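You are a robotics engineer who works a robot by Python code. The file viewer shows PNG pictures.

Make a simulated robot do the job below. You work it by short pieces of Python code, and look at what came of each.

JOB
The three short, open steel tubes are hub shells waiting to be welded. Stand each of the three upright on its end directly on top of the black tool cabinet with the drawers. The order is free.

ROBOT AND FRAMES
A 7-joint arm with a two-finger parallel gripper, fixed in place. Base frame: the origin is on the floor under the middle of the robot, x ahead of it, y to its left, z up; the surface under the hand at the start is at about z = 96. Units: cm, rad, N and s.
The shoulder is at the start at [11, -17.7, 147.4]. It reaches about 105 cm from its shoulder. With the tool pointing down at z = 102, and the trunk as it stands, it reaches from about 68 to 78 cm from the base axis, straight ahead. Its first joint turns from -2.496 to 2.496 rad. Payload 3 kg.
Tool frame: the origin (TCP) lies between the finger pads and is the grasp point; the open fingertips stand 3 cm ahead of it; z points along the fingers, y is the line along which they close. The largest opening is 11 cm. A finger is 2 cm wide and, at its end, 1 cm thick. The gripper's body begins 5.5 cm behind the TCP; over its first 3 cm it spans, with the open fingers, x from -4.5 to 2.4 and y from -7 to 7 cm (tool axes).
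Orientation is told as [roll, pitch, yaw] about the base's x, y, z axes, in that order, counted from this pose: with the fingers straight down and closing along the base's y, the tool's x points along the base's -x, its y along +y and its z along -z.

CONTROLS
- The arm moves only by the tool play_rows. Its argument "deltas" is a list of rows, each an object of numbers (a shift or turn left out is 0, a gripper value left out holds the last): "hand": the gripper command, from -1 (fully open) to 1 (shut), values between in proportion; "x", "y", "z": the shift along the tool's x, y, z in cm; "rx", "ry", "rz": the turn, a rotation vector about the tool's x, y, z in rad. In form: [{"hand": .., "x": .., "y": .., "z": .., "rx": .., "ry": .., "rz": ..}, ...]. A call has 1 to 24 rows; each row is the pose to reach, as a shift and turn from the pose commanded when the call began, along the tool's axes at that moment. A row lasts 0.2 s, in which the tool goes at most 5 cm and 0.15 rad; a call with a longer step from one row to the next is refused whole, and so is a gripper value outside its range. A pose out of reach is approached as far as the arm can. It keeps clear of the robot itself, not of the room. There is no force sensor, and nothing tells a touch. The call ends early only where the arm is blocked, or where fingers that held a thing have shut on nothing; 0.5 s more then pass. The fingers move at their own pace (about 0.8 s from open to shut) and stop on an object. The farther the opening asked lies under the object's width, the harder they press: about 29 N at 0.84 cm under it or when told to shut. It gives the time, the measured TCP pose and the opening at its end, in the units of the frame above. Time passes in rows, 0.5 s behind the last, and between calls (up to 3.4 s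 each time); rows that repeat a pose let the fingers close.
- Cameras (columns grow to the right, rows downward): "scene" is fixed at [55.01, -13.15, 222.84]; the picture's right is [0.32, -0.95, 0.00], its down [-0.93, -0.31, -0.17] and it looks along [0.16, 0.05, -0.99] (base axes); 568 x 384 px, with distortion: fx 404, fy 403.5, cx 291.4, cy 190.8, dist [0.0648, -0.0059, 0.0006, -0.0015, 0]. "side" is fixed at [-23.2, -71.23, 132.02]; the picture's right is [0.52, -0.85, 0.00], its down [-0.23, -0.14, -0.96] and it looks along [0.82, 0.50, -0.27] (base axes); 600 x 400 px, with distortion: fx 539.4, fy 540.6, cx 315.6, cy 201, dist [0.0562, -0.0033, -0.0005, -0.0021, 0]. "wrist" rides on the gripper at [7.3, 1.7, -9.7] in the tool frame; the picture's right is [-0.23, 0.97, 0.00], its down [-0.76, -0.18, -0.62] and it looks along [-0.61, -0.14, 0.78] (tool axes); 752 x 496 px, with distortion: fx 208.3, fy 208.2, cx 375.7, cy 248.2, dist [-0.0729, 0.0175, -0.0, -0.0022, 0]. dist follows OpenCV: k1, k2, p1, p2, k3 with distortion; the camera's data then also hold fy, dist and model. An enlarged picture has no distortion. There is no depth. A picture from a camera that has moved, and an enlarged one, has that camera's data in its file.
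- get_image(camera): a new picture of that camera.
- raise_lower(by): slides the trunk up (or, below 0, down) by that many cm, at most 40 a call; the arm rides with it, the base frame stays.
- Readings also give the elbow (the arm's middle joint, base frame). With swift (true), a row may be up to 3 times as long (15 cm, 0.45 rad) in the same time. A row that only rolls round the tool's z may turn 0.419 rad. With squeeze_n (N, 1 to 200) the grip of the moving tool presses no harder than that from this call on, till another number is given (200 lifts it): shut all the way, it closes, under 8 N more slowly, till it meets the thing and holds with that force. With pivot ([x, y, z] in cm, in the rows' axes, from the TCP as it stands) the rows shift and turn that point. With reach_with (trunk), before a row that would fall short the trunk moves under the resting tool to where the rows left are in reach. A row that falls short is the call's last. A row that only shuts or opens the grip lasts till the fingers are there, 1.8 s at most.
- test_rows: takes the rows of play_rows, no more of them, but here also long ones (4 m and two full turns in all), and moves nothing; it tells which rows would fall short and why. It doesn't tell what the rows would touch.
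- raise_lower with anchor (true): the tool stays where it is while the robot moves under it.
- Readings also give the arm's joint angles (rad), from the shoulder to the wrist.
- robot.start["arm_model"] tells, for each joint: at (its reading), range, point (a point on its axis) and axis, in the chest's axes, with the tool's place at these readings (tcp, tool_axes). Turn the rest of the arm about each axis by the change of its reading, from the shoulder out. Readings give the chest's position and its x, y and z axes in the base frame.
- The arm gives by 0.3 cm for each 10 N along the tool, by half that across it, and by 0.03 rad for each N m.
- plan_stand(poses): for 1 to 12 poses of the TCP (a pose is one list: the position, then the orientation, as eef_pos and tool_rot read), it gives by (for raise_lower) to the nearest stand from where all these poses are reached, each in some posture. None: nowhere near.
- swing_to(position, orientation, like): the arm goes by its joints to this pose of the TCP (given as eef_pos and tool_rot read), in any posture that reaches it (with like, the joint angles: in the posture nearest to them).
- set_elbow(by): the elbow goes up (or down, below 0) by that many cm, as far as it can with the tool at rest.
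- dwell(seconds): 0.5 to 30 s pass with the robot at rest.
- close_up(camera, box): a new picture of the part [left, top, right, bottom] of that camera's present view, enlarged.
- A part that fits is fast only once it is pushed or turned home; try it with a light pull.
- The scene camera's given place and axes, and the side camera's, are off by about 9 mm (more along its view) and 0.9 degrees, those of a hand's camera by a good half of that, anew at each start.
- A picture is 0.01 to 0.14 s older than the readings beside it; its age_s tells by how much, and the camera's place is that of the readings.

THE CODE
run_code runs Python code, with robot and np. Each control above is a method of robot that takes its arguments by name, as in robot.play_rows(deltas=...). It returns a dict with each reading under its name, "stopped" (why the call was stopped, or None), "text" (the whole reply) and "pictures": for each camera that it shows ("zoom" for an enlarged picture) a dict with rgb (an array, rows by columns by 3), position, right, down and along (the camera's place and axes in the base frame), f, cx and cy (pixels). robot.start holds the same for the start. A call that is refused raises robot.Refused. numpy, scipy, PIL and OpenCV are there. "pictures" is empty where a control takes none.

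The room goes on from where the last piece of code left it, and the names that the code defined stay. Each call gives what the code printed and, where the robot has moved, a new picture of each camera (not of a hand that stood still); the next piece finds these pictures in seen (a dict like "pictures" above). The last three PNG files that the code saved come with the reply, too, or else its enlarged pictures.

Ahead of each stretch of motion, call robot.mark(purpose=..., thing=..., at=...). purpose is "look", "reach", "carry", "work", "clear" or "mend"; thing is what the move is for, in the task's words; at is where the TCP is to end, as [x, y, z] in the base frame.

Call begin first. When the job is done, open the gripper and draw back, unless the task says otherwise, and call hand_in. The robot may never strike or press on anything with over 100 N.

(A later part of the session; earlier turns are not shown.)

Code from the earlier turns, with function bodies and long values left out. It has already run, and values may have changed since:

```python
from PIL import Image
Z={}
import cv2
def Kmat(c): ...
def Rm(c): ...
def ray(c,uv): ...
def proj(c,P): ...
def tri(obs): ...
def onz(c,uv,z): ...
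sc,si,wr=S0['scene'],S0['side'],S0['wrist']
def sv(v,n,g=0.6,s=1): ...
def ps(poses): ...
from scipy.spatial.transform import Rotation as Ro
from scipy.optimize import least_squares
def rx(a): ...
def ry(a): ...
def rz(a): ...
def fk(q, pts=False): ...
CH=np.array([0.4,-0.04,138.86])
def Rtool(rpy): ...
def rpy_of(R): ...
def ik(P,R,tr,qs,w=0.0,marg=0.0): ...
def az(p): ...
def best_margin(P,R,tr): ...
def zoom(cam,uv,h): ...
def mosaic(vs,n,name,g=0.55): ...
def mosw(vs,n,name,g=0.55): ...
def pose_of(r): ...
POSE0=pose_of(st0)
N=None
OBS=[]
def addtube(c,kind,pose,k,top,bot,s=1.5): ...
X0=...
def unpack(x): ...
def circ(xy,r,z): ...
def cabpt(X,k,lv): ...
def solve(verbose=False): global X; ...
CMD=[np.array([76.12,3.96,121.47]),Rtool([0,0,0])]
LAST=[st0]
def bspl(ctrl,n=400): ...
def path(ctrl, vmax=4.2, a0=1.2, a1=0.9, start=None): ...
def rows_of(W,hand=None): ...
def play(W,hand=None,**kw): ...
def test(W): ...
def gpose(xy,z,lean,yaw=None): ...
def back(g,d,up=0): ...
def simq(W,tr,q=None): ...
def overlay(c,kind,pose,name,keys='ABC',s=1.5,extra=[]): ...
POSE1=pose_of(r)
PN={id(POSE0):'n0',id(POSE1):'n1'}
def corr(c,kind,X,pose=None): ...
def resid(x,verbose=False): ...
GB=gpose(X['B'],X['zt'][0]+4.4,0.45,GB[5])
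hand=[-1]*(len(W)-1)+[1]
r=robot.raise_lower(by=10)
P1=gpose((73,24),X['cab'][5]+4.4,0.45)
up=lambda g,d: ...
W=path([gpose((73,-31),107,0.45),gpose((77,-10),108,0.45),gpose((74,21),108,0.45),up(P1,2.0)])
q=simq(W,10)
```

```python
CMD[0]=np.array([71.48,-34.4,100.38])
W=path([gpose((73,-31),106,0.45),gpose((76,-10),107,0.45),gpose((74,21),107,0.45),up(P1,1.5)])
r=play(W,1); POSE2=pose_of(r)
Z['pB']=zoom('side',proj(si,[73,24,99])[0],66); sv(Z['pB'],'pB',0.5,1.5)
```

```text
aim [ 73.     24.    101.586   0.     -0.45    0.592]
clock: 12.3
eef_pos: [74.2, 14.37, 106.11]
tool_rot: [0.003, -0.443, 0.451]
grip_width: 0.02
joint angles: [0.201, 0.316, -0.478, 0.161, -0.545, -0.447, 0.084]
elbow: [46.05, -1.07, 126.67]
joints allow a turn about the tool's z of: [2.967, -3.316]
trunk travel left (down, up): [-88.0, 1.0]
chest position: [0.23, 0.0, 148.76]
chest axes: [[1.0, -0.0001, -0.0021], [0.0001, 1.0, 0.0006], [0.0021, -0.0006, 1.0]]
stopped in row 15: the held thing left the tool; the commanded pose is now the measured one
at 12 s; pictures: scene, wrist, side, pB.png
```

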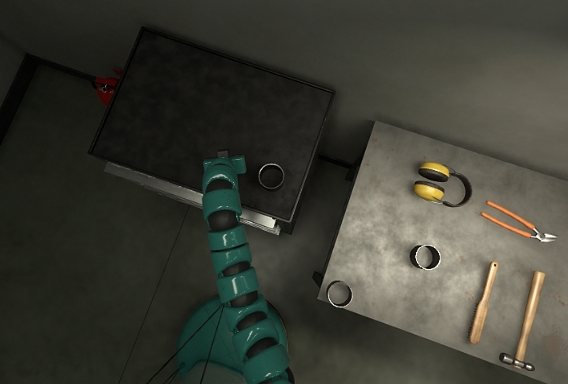

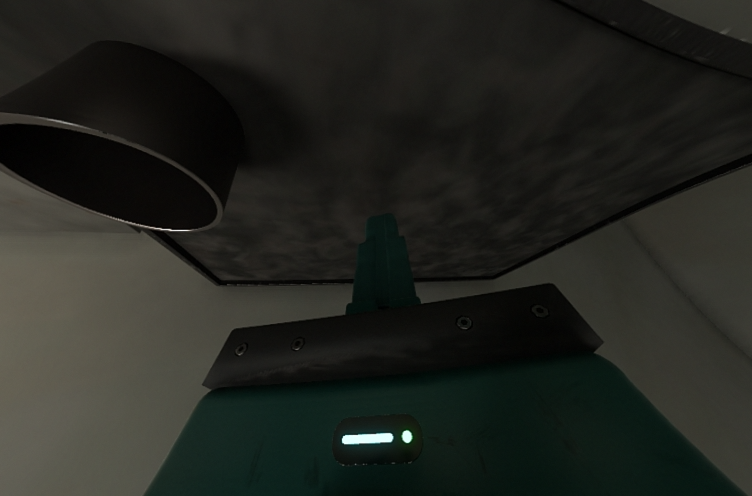

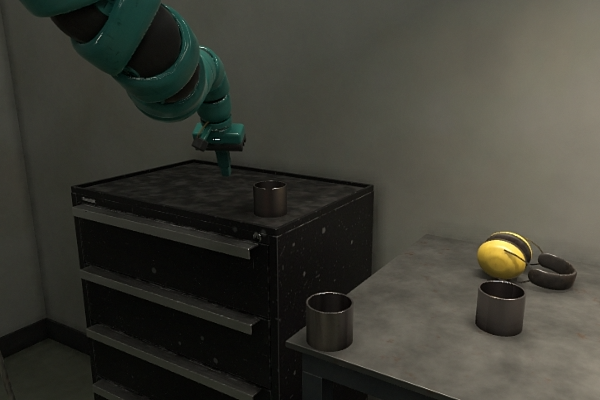

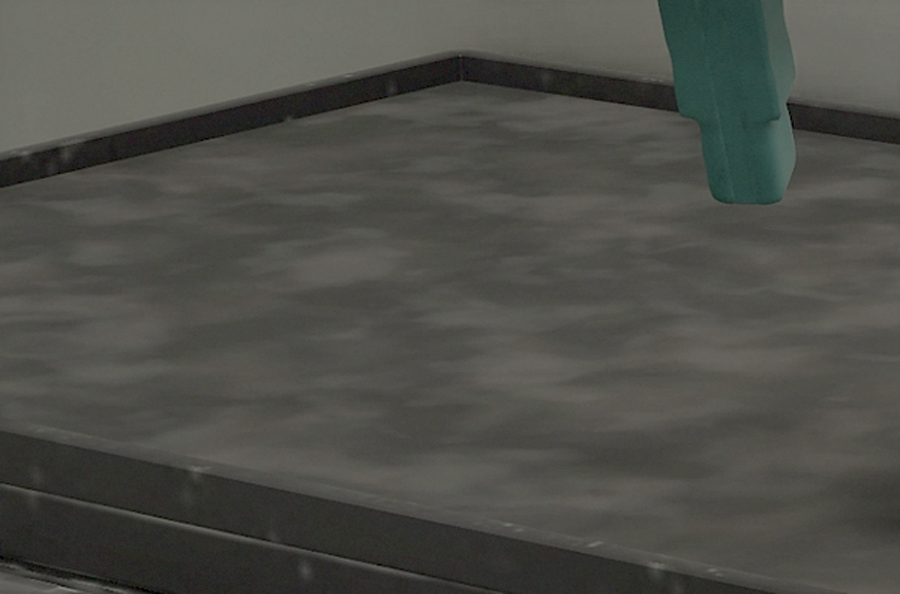

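```python
import os,glob
print(sorted(glob.glob('**/*',recursive=True)))
CMD[0],CMD[1]=pose_of(r)
Z['scB2']=zoom('scene',(271,176),64); Z['siB2']=zoom('side',(270,198),66); Z['wB2']=zoom('wrist',(150,135),230); Z['wF2']=zoom('wrist',(385,265),120)
mosaic([Z['scB2'],Z['siB2']],2,'b2'); mosw([Z['wB2'],Z['wF2']],2,'b3',0.45)
```

```text
['c1.png', 'c2.png', 'cab.png', 'cab2.png', 'cabc.png', 'g.png', 'gB.png', 'map.png', 'now.json', 'ov.png', 'pB.png', 'pics', 'pics/000_scene.json', 'pics/000_scene.png', 'pics/000_side.json', 'pics/000_side.png', 'pics/000_wrist.json', 'pics/000_wrist.png', 'pics/001_scene.json', 'pics/001_scene.png', 'pics/001_side.json', 'pics/001_side.png', 'pics/001_wrist.json', 'pics/001_wrist.png', 'pics/002_zoom.json', 'pics/002_zoom.png', 'pics/003_zoom.json', 'pics/003_zoom.png', 'pics/004_zoom.json', 'pics/004_zoom.png', 'pics/005_zoom.json', 'pics/005_zoom.png', 'pics/006_zoom.json', 'pics/006_zoom.png', 'pics/016_scene.json', 'pics/016_scene.png', 'pics/016_side.json', 'pics/016_side.png', 'pics/016_wrist.json', 'pics/016_wrist.png', 'pics/017_zoom.json', 'pics/017_zoom.png', 'pics/018_zoom.json', 'pics/018_zoom.png', 'pics/019_zoom.json', 'pics/019_zoom.png', 'pics/024_scene.json', 'pics/024_scene.png', 'pics/024_side.json', 'pics/024_side.png', 'pics/024_wrist.json', 'pics/024_wrist.png', 'pics/025_zoom.json', 'pics/025_zoom.png', 'pics/026_zoom.json', 'pics/026_zoom.png', 'pics/027_zoom.json', 'pics/027_zoom.png', 'pics/028_zoom.json', 'pics/028_zoom.png', 'pics/029_zoom.json', 'pics/029_zoom.png', 'pics/030_zoom.json', 'pics/030_zoom.png', 'pics/031_zoom.json', 'pics/031_zoom.png', 'pics/032_zoom.json', 'pics/032_zoom.png', 'pics/033_zoom.json', 'pics/033_zoom.png', 'pics/034_zoom.json', 'pics/034_zoom.png', 'pics/035_zoom.json', 'pics/035_zoom.png',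 'pics/036_zoom.json', 'pics/036_zoom.png', 'pics/037_zoom.json', 'pics/037_zoom.png', 'pics/038_zoom.json', 'pics/038_zoom.png', 'pics/039_zoom.json', 'pics/039_zoom.png', 'pics/040_zoom.json', 'pics/040_zoom.png', 'pics/041_zoom.json', 'pics/041_zoom.png', 'pics/042_zoom.json', 'pics/042_zoom.png', 'pics/043_zoom.json', 'pics/043_zoom.png', 'pics/044_zoom.json', 'pics/044_zoom.png', 'pics/045_zoom.json', 'pics/045_zoom.png', 'pics/047_scene.json', 'pics/047_scene.png', 'pics/047_side.json', 'pics/047_side.png', 'pics/047_wrist.json', 'pics/047_wrist.png', 'pics/049_scene.json', 'pics/049_scene.png', 'pics/049_side.json', 'pics/049_side.png', 'pics/049_wrist.json', 'pics/049_wrist.png', 'pics/051_wrist.json', 'pics/051_wrist.png', 'pics/052_scene.json', 'pics/052_scene.png', 'pics/052_side.json', 'pics/052_side.png', 'pics/052_wrist.json', 'pics/052_wrist.png', 'pics/053_zoom.json', 'pics/053_zoom.png', 'pics/054_zoom.json', 'pics/054_zoom.png', 'pics/055_zoom.json', 'pics/055_zoom.png', 'pics/057_zoom.json', 'pics/057_zoom.png', 'pics/058_scene.json', 'pics/058_scene.png', 'pics/058_side.json', 'pics/058_side.png', 'pics/058_wrist.json', 'pics/058_wrist.png', 'pics/061_scene.json', 'pics/061_scene.png', 'pics/061_side.json', 'pics/061_side.png', 'pics/061_wrist.json', 'pics/061_wrist.png', 'pics/063_zoom.json', 'pics/063_zoom.png', 'pics/064_scene.json', 'pics/064_scene.png', 'pics/064_side.json', 'pics/064_side.png', 'pics/064_wrist.json', 'pics/064_wrist.png', 'printed.txt', 'sc.png', 'si.png', 'tubes.png', 'w.png', 'w1.png', 'w2.png', 'w3.png', 'wf.png']
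at 12 s; pictures: b2.png, b3.png
```

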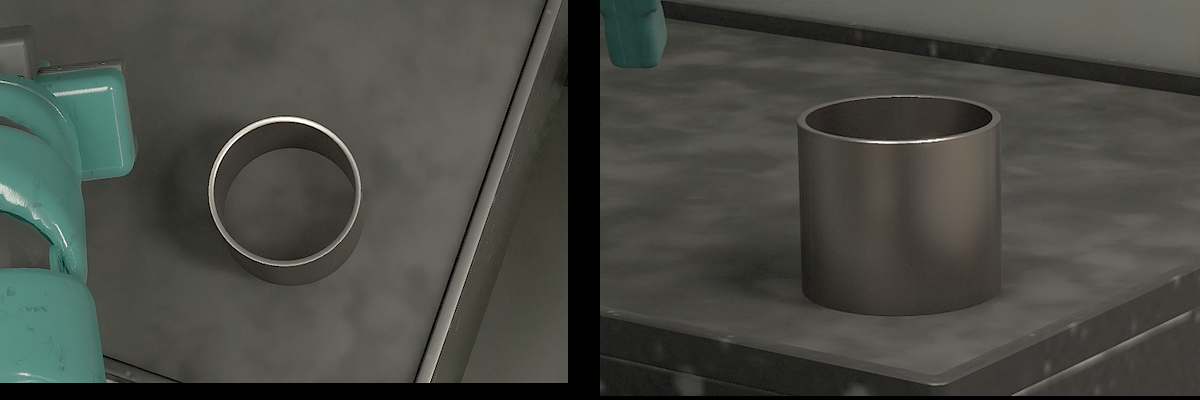

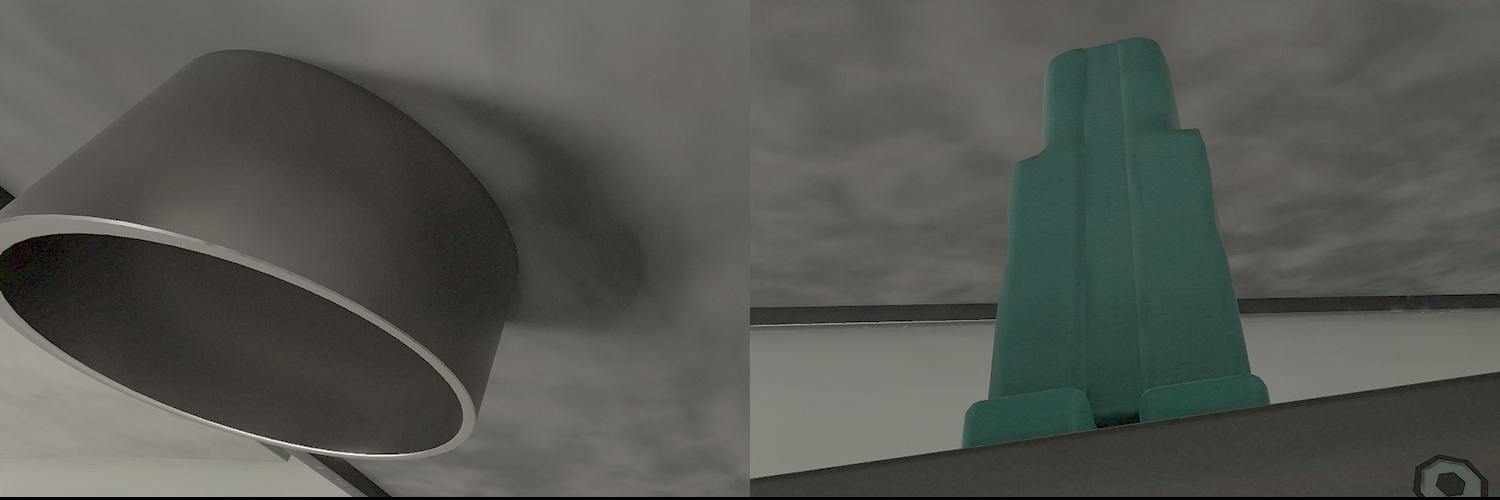

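```python
a=np.array(Image.open('pics/058_wrist.png').convert('RGB')); b=np.array(Image.open('pics/061_wrist.png').convert('RGB'))
f=lambda im: cv2.resize((255*(im[135:325,285:495]/255.)**0.5).astype(np.uint8),None,fx=3.5,fy=3.5,interpolation=cv2.INTER_CUBIC)
Image.fromarray(np.hstack([f(a),f(b)])).save('cmp.png')
for im in (a,b):
    g=im.mean(2); print(g[143:154,372:384].mean(1).round(0), g[260:274,400:412].mean(1).round(0))
X0['B2']=np.array([75.,1.5]); PN[id(POSE2)]='n2'; X0['n2']=np.zeros(6)
addtube(Z['scB2'],'scene',N,'B2',(208,116,362,267),(N,N,N,286))
addtube(Z['siB2'],'side',N,'B2',(197,95,401,144),(202,N,401,316))
addtube(Z['wB2'],'wrist',POSE2,'B2',(N,214,477,459),(N,50,519,N),2)
solve(True)
```

```text
[18. 17. 16. 16. 13.  7.  8.  8.  9.  9. 10.] [22. 22. 23. 23. 13. 25. 57. 61. 26. 10. 12. 14. 14. 14.]
[91. 92. 93. 94. 75. 29. 29. 31. 31. 30. 30.] [19. 20. 20. 20. 10. 25. 58. 62. 25.  6.  7.  8.  8.  8.]
cab scene ('fr', 'mat') [ 2.5 -0.3]
cab side ('nr', 'rim') [-3.4 -1.4]
cab wrist ('nr', 'rim') [2.4 5.4]
cab wrist ('nr', 'mat') [-8.6 -3.8]
pad wrist (1, 5.5) [-3.9 -1.1]
scene [-0.276  0.825 -0.145 -0.004  0.017  0.006] +- [0.44 0.35 0.35 0.   0.   0.  ]
side [ 0.625  0.131  0.045 -0.002 -0.004  0.004] +- [0.35 0.31 0.2  0.   0.   0.  ]
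wrist [ 0.48  -0.431  0.329 -0.006  0.    -0.002] +- [0.04 0.05 0.11 0.   0.   0.  ]
A [ 47.439 -30.746] +- [0.13 0.14]
B [ 71.398 -34.152] +- [0.12 0.13]
C [ 67.467 -53.322] +- [0.15 0.17]
rad [3.892 3.871 3.867] +- [0.02 0.02 0.02]
H [6.697 6.706 6.71 ] +- [0.06 0.04 0.04]
zt [85.942] +- [0.16]
cab [63.963 -8.097 44.102 65.957 -0.003 95.863 96.861] +- [0.11 0.11 0.15 0.22 0.   0.15 0.15]
pad [0.96  2.959] +- [0.02 0.1 ]
n0 [-0.024 -0.075  0.03   0.002 -0.001 -0.   ] +- [0.11 0.11 0.1  0.   0.   0.  ]
n1 [ 0.006  0.192 -0.014 -0.     0.    -0.   ] +- [0.11 0.13 0.1  0.   0.   0.  ]
B2 [74.442  1.077] +- [0.11 0.11]
n2 [ 0.005 -0.141 -0.011 -0.     0.    -0.   ] +- [0.11 0.12 0.11 0.   0.   0.  ]
at 12 s; pictures: cmp.png
```

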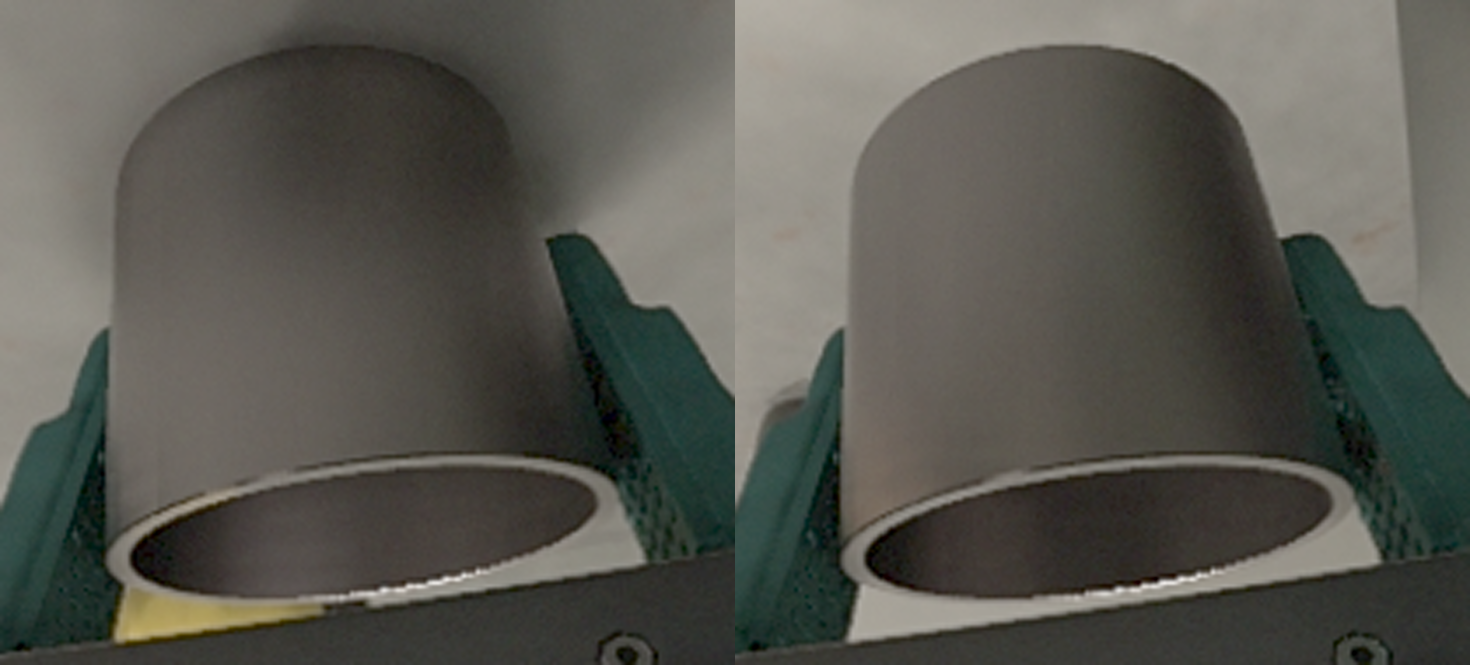

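```python
ZT=float(X['zt'][0]); ZM=float(X['cab'][5])
CMD[0]=POSE2[0]+X['n2'][:3]
def clear(W,obst,hand=None,held=False):
    # least distance of fingers, body, camera (and a held tube) from standing tubes and the cabinet
    W=np.array(W); s0=np.r_[CMD[0],rpy_of(CMD[1])]; res={}
    for i in np.arange(0,len(W)-0.99,0.25):
        w=np.array([np.interp(i,np.arange(len(W)),W[:,j]) for j in range(6)]); R=Rtool(w[3:])
        o=3.9 if held else (5.5 if hand is None else np.interp(i,np.arange(len(W)),(1-np.array(hand))*2.75))
        pts=[[x,s*(o+t),z] for x in(-1,1) for s in(-1,1) for z,t in((3,0),(3,1),(0,1.5),(-3,1.7))]+[[x,y,-5.5] for x in(-4.5,2.4) for y in(-7,-3,0,3,7)]+[[7.3+a,1.7+b,-9.7+c] for a in(-1.8,1.8) for b in(-1.8,1.8) for c in(-1.8,1.8)]
        P=w[:3]+np.array(pts)@R.T
        if held: P=np.vstack([P,circ(w[:2],3.9,w[2]-4.4)[::10]])
        for n,(xy,zb) in obst.items():
            d=np.hypot(np.maximum(np.linalg.norm(P[:,:2]-xy,axis=1)-3.9,0),np.maximum(P[:,2]-zb-6.7,0)).min(); res[n]=min(res.get(n,(99,0)),(round(float(d),1),float(i)))
        for n,lo,hi in (('rimR',(63,-9.1,0),(109,-8,96.9)),('rimF',(63,-9.1,0),(64,59,96.9)),('handle',(58.5,-6,0),(64,56,93))):
            d=np.linalg.norm(np.maximum(0,np.maximum(lo-P,P-hi)),axis=1).min(); res[n]=min(res.get(n,(99,0)),(round(float(d),1),float(i)))
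    print(len(W),'rows',res)
GC=gpose(X['C'],ZT+4.4,0.45)
WC=path([gpose((75,12),112,0.45),gpose((78,-10),111,0.45),gpose((73,-42),107,0.45),back(GC,1.5,11),GC],vmax=4.8,a0=1.4,a1=1.0)
hC=list(np.clip(np.linspace(1,-1,9),-1,1))+[-1]*(len(WC)-9)
clear(WC,{'B2':(X['B2'],ZM),'C':(X['C'],ZT),'A':(X['A'],ZT)},hC); q=simq(WC,10); test(WC)
for lean in (0.25,0.35,0.45):
    GA=gpose(X['A'],ZT+4.4,lean); P2=gpose((73,13),ZM+4.4,lean)
    Wa=path([gpose((75,12),112,0.45),gpose((73,-8),111,lean),gpose((56,-28),103,lean),up(GA,9),GA],vmax=4.8)
    Wb=path([up(GA,9),gpose((57,-27),104,lean),gpose((72,-12),111,lean),gpose((74,10),112,lean),up(P2,10),P2],start=GA)
    print(lean,len(Wa),len(Wb)); test(np.vstack([Wa[::-2][::-1],Wb[::-2][::-1]]))
```

```text
21 rows {'B2': (4.8, 2.25), 'C': (1.0, 16.75), 'A': (13.3, 19.75), 'rimR': (10.0, 7.5), 'rimF': (12.3, 0.0), 'handle': (14.8, 0.0)}
[ 74.32  13.86 106.88   0.    -0.44   0.45] r 70.8 [ 0.21  0.31 -0.49  0.17 -0.56 -0.46  0.06] 0.0 low 126.0
[ 74.65  12.45 108.53   0.    -0.45   0.43] r 70.4 [ 0.23  0.3  -0.5   0.19 -0.59 -0.48  0.03] 0.0 low 127.0
[ 75.16   9.33 110.11   0.    -0.45   0.39] r 69.6 [ 0.25  0.29 -0.51  0.23 -0.63 -0.51 -0.03] 0.0 low 126.0
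[ 75.7    4.83 110.96   0.    -0.45   0.33] r 68.5 [ 0.26  0.27 -0.51  0.27 -0.68 -0.53 -0.1 ] 0.0 low 125.0
[ 76.1    0.15 111.14   0.    -0.45   0.26] r 67.5 [ 0.27  0.25 -0.5   0.3  -0.7  -0.55 -0.15] 0.0 low 124.0
[ 76.34  -4.55 110.97   0.    -0.45   0.19] r 66.7 [ 0.29  0.24 -0.48  0.33 -0.7  -0.56 -0.19] 0.0 low 124.0
[ 76.42  -9.24 110.63   0.    -0.45   0.12] r 66.0 [ 0.31  0.23 -0.46  0.34 -0.7  -0.57 -0.21] 0.0 low 123.0
[ 76.31 -13.93 110.22   0.    -0.45   0.05] r 65.4 [ 0.35  0.23 -0.44  0.36 -0.68 -0.58 -0.23] 0.0 low 122.0
[ 76.01 -18.6  109.74   0.    -0.45  -0.02] r 65.0 [ 0.39  0.22 -0.42  0.37 -0.66 -0.58 -0.24] 0.0 low 122.0
[ 75.54 -23.25 109.2    0.    -0.45  -0.09] r 64.8 [ 0.44  0.22 -0.4   0.38 -0.64 -0.58 -0.24] 0.0 low 121.0
[ 74.88 -27.87 108.59   0.    -0.45  -0.16] r 64.7 [ 0.49  0.22 -0.38  0.38 -0.61 -0.58 -0.24] 0.0 low 121.0
[ 74.03 -32.45 107.9    0.    -0.45  -0.23] r 64.7 [ 0.55  0.21 -0.36  0.38 -0.58 -0.58 -0.23] 0.0 low 120.0
[ 72.98 -36.96 107.09   0.    -0.45  -0.3 ] r 64.9 [ 0.62  0.21 -0.35  0.37 -0.55 -0.57 -0.22] 0.0 low 120.0
[ 71.71 -41.39 106.14   0.    -0.45  -0.37] r 65.2 [ 0.68  0.21 -0.33  0.37 -0.51 -0.56 -0.2 ] 0.0 low 119.0
[ 70.23 -45.64 104.77   0.    -0.45  -0.44] r 65.5 [ 0.74  0.21 -0.31  0.36 -0.48 -0.55 -0.18] 0.0 low 119.0
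[ 68.76 -49.36 102.35   0.    -0.45  -0.5 ] r 65.9 [ 0.81  0.21 -0.29  0.34 -0.44 -0.53 -0.16] 0.0 low 118.0
[ 67.79 -51.79  98.73   0.    -0.45  -0.54] r 66.2 [ 0.86  0.21 -0.27  0.3  -0.4  -0.48 -0.12] 0.0 low 117.0
[ 67.45 -52.81  95.32   0.    -0.45  -0.56] r 66.5 [ 0.89  0.22 -0.26  0.27 -0.37 -0.44 -0.09] 0.0 low 116.0
[ 67.4  -53.18  92.72   0.    -0.45  -0.56] r 66.6 [ 0.91  0.22 -0.25  0.24 -0.35 -0.41 -0.07] 0.0 low 115.0
[ 67.44 -53.29  91.07   0.    -0.45  -0.56] r 66.7 [ 0.91  0.23 -0.24  0.21 -0.34 -0.38 -0.05] 0.0 low 113.0
[ 67.47 -53.32  90.34   0.    -0.45  -0.56] r 66.8 [ 0.92  0.23 -0.24  0.2  -0.34 -0.37 -0.04] 0.0 low 113.0
every row is in reach
0.25 19 21
every row is in reach
0.35 19 21
every row is in reach
0.45 19 21
every row is in reach
at 12 s; pictures: scene, wrist, side
```

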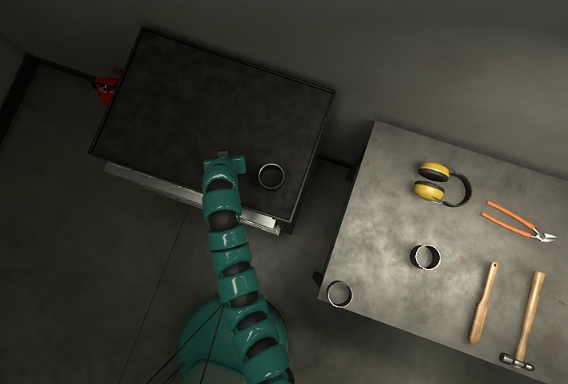

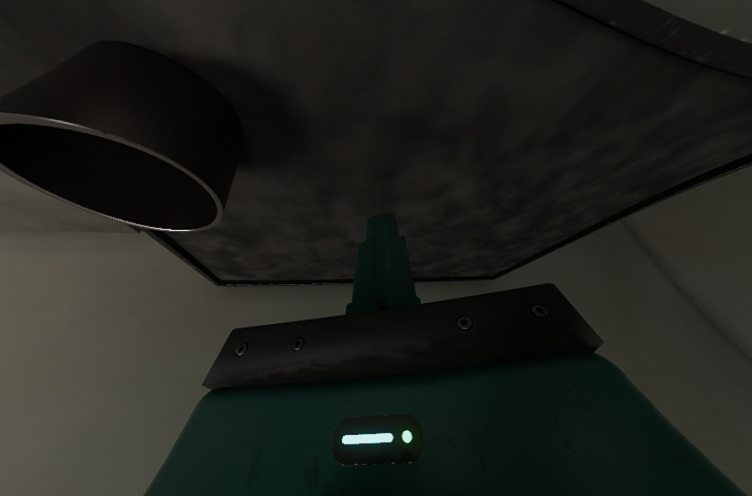

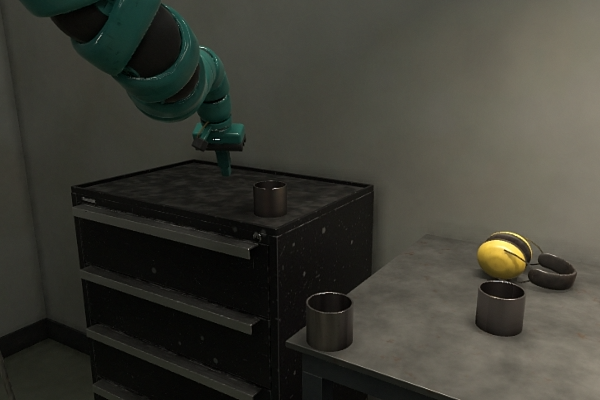

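```python
GC=gpose(X['C'],ZT+4.2,0.45)
WC=path([gpose((75,12),112,0.45),gpose((78,-10),111,0.45),gpose((72,-44),107,0.45),back(GC,1.5,12),back(GC,1,5),GC],vmax=4.8,a0=1.4,a1=1.0)
hC=list(np.linspace(0.75,-1,8))+[-1]*(len(WC)-8)
clear(WC,{'B2':(X['B2'],ZM),'C':(X['C'],ZT),'A':(X['A'],ZT)},hC)
robot.mark(purpose='reach',thing='second hub shell (steel tube)',at=[float(v) for v in GC[:3]])
r=play(WC,hC); POSE3=pose_of(r)
w3=robot.get_image(camera='wrist')['pictures']['wrist']; overlay(w3,'wrist',POSE3,'ov',keys='C')
```

```text
21 rows {'B2': (4.8, 2.25), 'C': (1.5, 16.75), 'A': (13.2, 20.0), 'rimR': (10.0, 7.25), 'rimF': (12.1, 0.0), 'handle': (14.7, 0.0)}
aim [ 67.467 -53.322  90.142   0.     -0.45   -0.563]
clock: 17.0
eef_pos: [67.49, -53.24, 90.03]
tool_rot: [0.002, -0.451, -0.567]
grip_width: 10.97
joint angles: [0.878, 0.234, -0.215, 0.201, -0.312, -0.367, -0.021]
elbow: [40.88, -35.45, 114.98]
joints allow a turn about the tool's z of: [2.967, -3.491]
trunk travel left (down, up): [-88.0, 1.0]
chest position: [0.22, -0.4, 148.72]
chest axes: [[1.0, 0.0, -0.0017], [0.0, 1.0, 0.0024], [0.0017, -0.0024, 1.0]]
at 17 s; pictures: scene, wrist, side, ov.png
```

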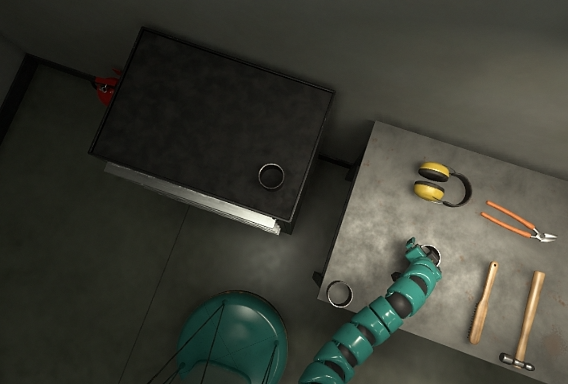

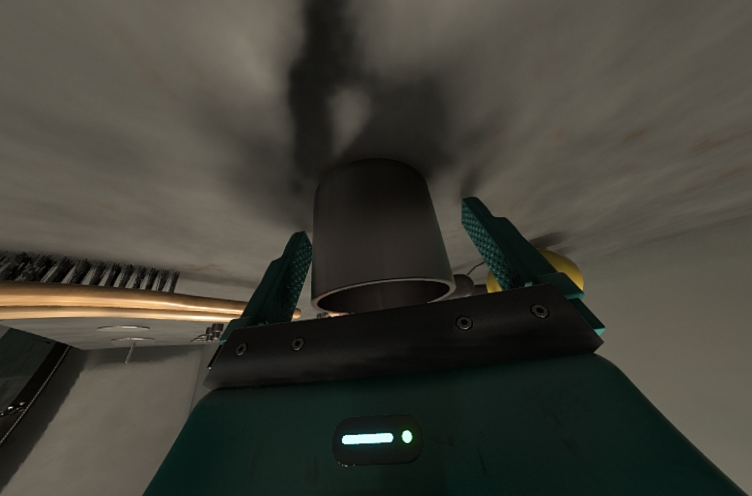

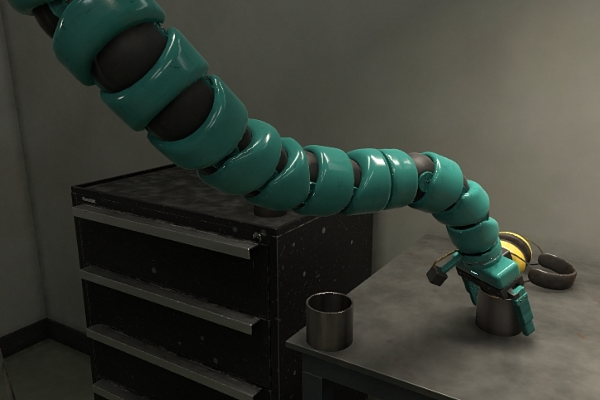

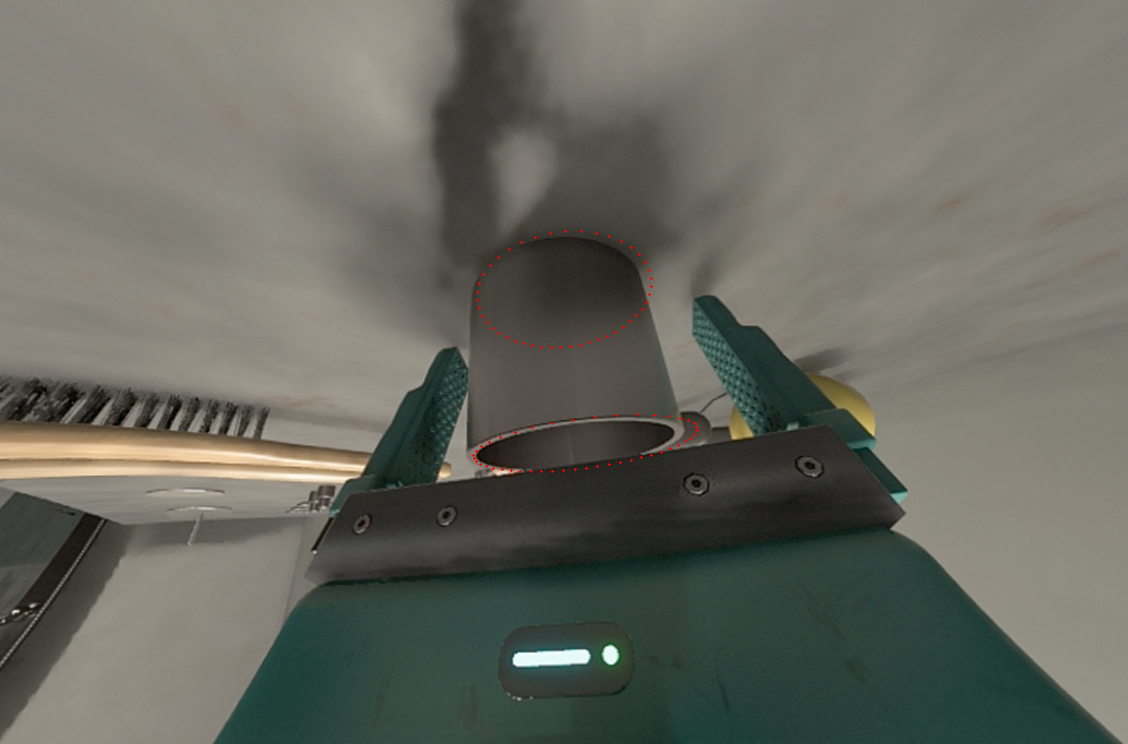

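```python
Z['w3C']=zoom('wrist',(383,235),180); Z['s3C']=zoom('side',(503,310),72); mosw([Z['w3C'],Z['s3C']],2,'w3')
hgC=POSE3[0][2]-ZT
P1=gpose((73,25),ZM+hgC,0.45)
W=path([up(GC,8),gpose((72,-42),106,0.45),gpose((77,-12),111,0.45),gpose((75,10),111.5,0.45),gpose((73,24),108,0.45),up(P1,1.0)],vmax=4.9,a0=1.5,a1=1.2)
clear(W,{'B2':(X['B2'],ZM),'A':(X['A'],ZT)},held=True); q=simq(W,10); test(np.vstack([W[1:],P1]))
```

```text
23 rows {'B2': (3.6, 15.75), 'A': (13.5, 0.0), 'rimR': (8.9, 10.75), 'rimF': (5.1, 21.0), 'handle': (6.2, 22.0)}
[ 67.48 -53.29  91.11   0.    -0.45  -0.56] r 66.8 [ 0.88  0.23 -0.22  0.22 -0.31 -0.39 -0.04] 0.0 low 113.0
[ 67.61 -52.97  93.41   0.    -0.45  -0.56] r 66.7 [ 0.87  0.22 -0.23  0.25 -0.32 -0.42 -0.07] 0.0 low 116.0
[ 68.11 -51.6   96.83   0.    -0.45  -0.54] r 66.4 [ 0.83  0.22 -0.24  0.29 -0.35 -0.46 -0.1 ] 0.0 low 117.0
[ 69.15 -48.61 100.26   0.    -0.45  -0.49] r 65.9 [ 0.78  0.21 -0.26  0.33 -0.39 -0.51 -0.14] 0.0 low 117.0
[ 70.34 -44.79 102.75   0.    -0.45  -0.43] r 65.2 [ 0.71  0.21 -0.28  0.35 -0.42 -0.54 -0.17] 0.0 low 118.0
[ 71.5  -40.6  104.59   0.    -0.45  -0.36] r 64.7 [ 0.64  0.2  -0.29  0.37 -0.46 -0.56 -0.19] 0.0 low 118.0
[ 72.55 -36.23 106.04   0.    -0.45  -0.29] r 64.3 [ 0.56  0.2  -0.31  0.39 -0.5  -0.57 -0.21] 0.0 low 119.0
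[ 73.47 -31.75 107.22   0.    -0.45  -0.22] r 64.0 [ 0.5   0.21 -0.32  0.39 -0.53 -0.59 -0.23] 0.0 low 119.0
[ 74.27 -27.2  108.2    0.    -0.45  -0.15] r 64.0 [ 0.43  0.21 -0.34  0.4  -0.56 -0.59 -0.24] 0.0 low 120.0
[ 74.94 -22.6  109.02   0.    -0.45  -0.08] r 64.1 [ 0.37  0.21 -0.36  0.4  -0.59 -0.59 -0.24] 0.0 low 120.0
[ 75.47 -17.96 109.7    0.    -0.45  -0.01] r 64.5 [ 0.32  0.22 -0.38  0.39 -0.61 -0.59 -0.24] 0.0 low 121.0
[ 75.84 -13.28 110.26   0.    -0.45   0.06] r 65.0 [ 0.28  0.23 -0.4   0.38 -0.63 -0.59 -0.23] 0.0 low 122.0
[ 76.    -8.58 110.69   0.    -0.45   0.13] r 65.6 [ 0.24  0.23 -0.42  0.36 -0.65 -0.58 -0.22] 0.0 low 122.0
[ 75.95  -3.87 110.96   0.    -0.45   0.2 ] r 66.4 [ 0.21  0.24 -0.44  0.34 -0.66 -0.57 -0.2 ] 0.0 low 123.0
[ 75.71   0.85 111.05   0.    -0.45   0.27] r 67.3 [ 0.19  0.25 -0.45  0.32 -0.66 -0.56 -0.16] 0.0 low 124.0
[ 75.3    5.55 110.9    0.    -0.45   0.34] r 68.4 [ 0.17  0.27 -0.47  0.29 -0.64 -0.55 -0.12] 0.0 low 124.0
[ 74.79  10.22 110.5    0.    -0.45   0.41] r 69.6 [ 0.16  0.29 -0.47  0.25 -0.6  -0.52 -0.06] 0.0 low 125.0
[ 74.22  14.85 109.75   0.    -0.45   0.47] r 71.1 [ 0.13  0.31 -0.46  0.21 -0.53 -0.5   0.02] 0.0 low 127.0
[ 73.66  19.3  108.3    0.    -0.45   0.53] r 72.8 [ 0.07  0.35 -0.43  0.15 -0.44 -0.45  0.1 ] 0.0 low 128.0
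[ 73.24  22.64 105.98   0.    -0.45   0.57] r 74.2 [-0.02  0.39 -0.38  0.09 -0.34 -0.4   0.15] 0.01 low 128.0
[ 73.05  24.29 103.51   0.    -0.45   0.59] r 74.9 [-0.12  0.41 -0.32  0.05 -0.27 -0.35  0.17] 0.01 low 126.0
[ 73.    24.86 101.73   0.    -0.45   0.6 ] r 75.2 [-0.2   0.43 -0.27  0.02 -0.22 -0.32  0.16] 0.01 low 124.0
[ 73.    25.   100.95   0.    -0.45   0.6 ] r 75.3 [-0.24  0.43 -0.24  0.01 -0.2  -0.31  0.16] 0.0 low 124.0
every row is in reach
at 17 s; pictures: scene, wrist, side, w3.png
```

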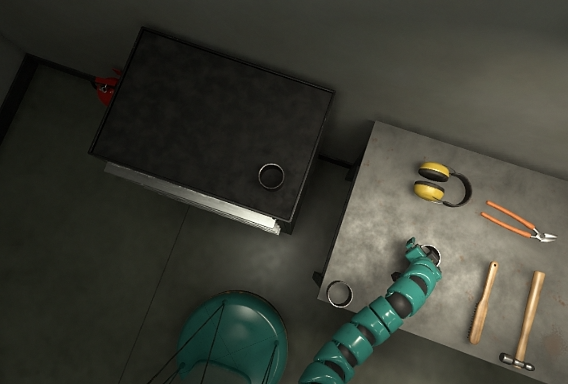

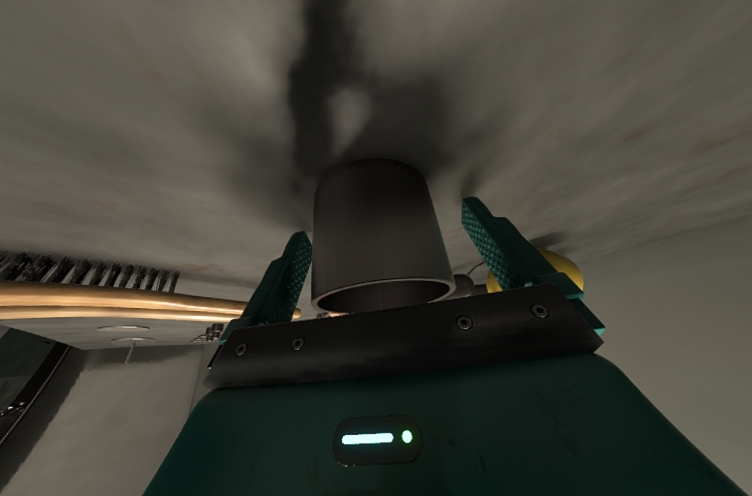

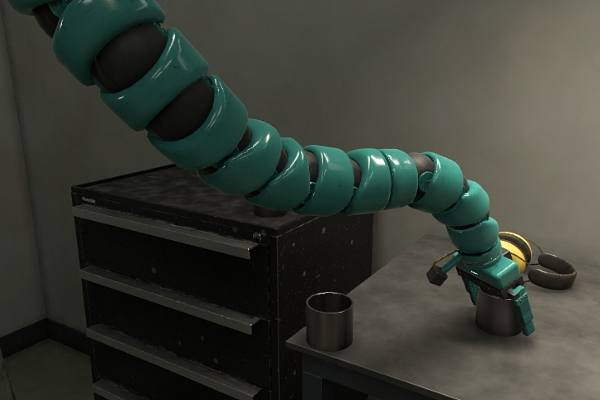

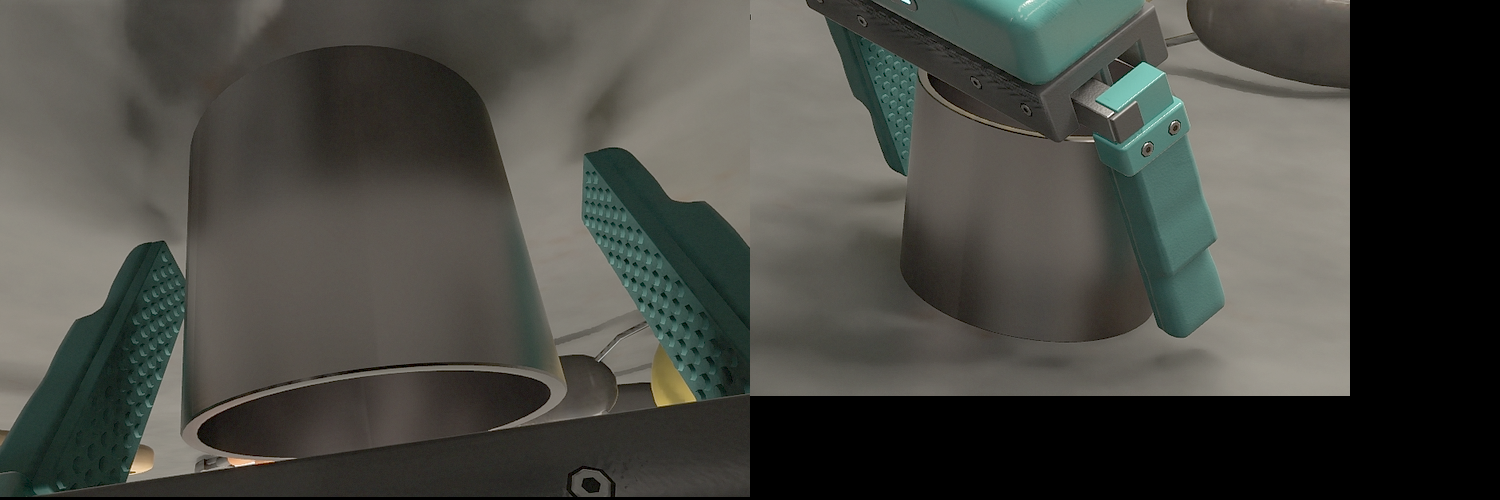

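```python
def fit_in_hand(c,pose,top,bot):
    cc=corr(c,'wrist',X,pose)
    def f(p):
        r=[]
        for bb,z in ((top,p[2]+6.7),(bot,p[2])):
            u=proj(cc,circ(p[:2],3.87,z)); e=np.r_[u.min(0),u.max(0)]; r+=[e[j]-bb[j] for j in range(4) if bb[j] is not None]
        return r
    s=least_squares(f,pose[0]-[0,0,4.3]); d=rz(-rpy_of(pose[1])[2])@(s.x-pose[0]); print('tube foot from TCP (ahead,left,up)',d.round(2),np.round(s.fun,1)); return d
dC=fit_in_hand(Z['w3C'],POSE3,(181,362,567,N),(N,45,N,N))
assert np.abs(dC[:2]).max()<0.7
robot.mark(purpose='reach',thing='second hub shell (steel tube)',at=[float(v) for v in GC[:3]])
r=play([GC],1)
assert 7.3<r['grip_width']<8.1
wgC=robot.get_image(camera='wrist')['pictures']['wrist']
robot.mark(purpose='carry',thing='second hub shell (steel tube)',at=[float(v) for v in P1[:3]])
r=play(W,1); POSE4=pose_of(r)
Z['pC']=zoom('side',proj(si,[73,25,99])[0],66); Z['w4C']=zoom('wrist',(383,235),180); mosw([Z['w4C'],Z['pC']],2,'w4',0.5)
```

```text
tube foot from TCP (ahead,left,up) [ 0.26 -0.44 -4.18] [ 0.3  0.2 -0.3 -0.3]
aim [ 67.467 -53.322  90.142   0.     -0.45   -0.563]
clock: 18.4
eef_pos: [67.49, -53.14, 89.99]
tool_rot: [0.002, -0.448, -0.56]
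grip_width: 7.79
joint angles: [0.878, 0.234, -0.215, 0.201, -0.311, -0.368, -0.03]
elbow: [40.49, -35.64, 114.97]
joints allow a turn about the tool's z of: [2.967, -3.491]
trunk travel left (down, up): [-88.0, 1.0]
chest position: [0.23, -0.41, 148.72]
chest axes: [[1.0, 0.0, -0.0018], [0.0, 1.0, 0.0025], [0.0018, -0.0025, 1.0]]
aim [ 73.     25.    100.952   0.     -0.45    0.603]
clock: 23.9
eef_pos: [73.14, 25.07, 100.84]
tool_rot: [-0.001, -0.452, 0.603]
grip_width: 7.79
joint angles: [-0.264, 0.436, -0.227, -0.002, -0.192, -0.295, 0.162]
elbow: [48.72, 5.8, 129.49]
joints allow a turn about the tool's z of: [3.142, -3.142]
trunk travel left (down, up): [-88.0, 1.0]
chest position: [0.39, -0.0, 149.05]
chest axes: [[1.0, 0.0002, -0.0025], [-0.0002, 1.0, 0.0001], [0.0025, -0.0001, 1.0]]
at 24 s; pictures: scene, wrist, side, w4.png
```

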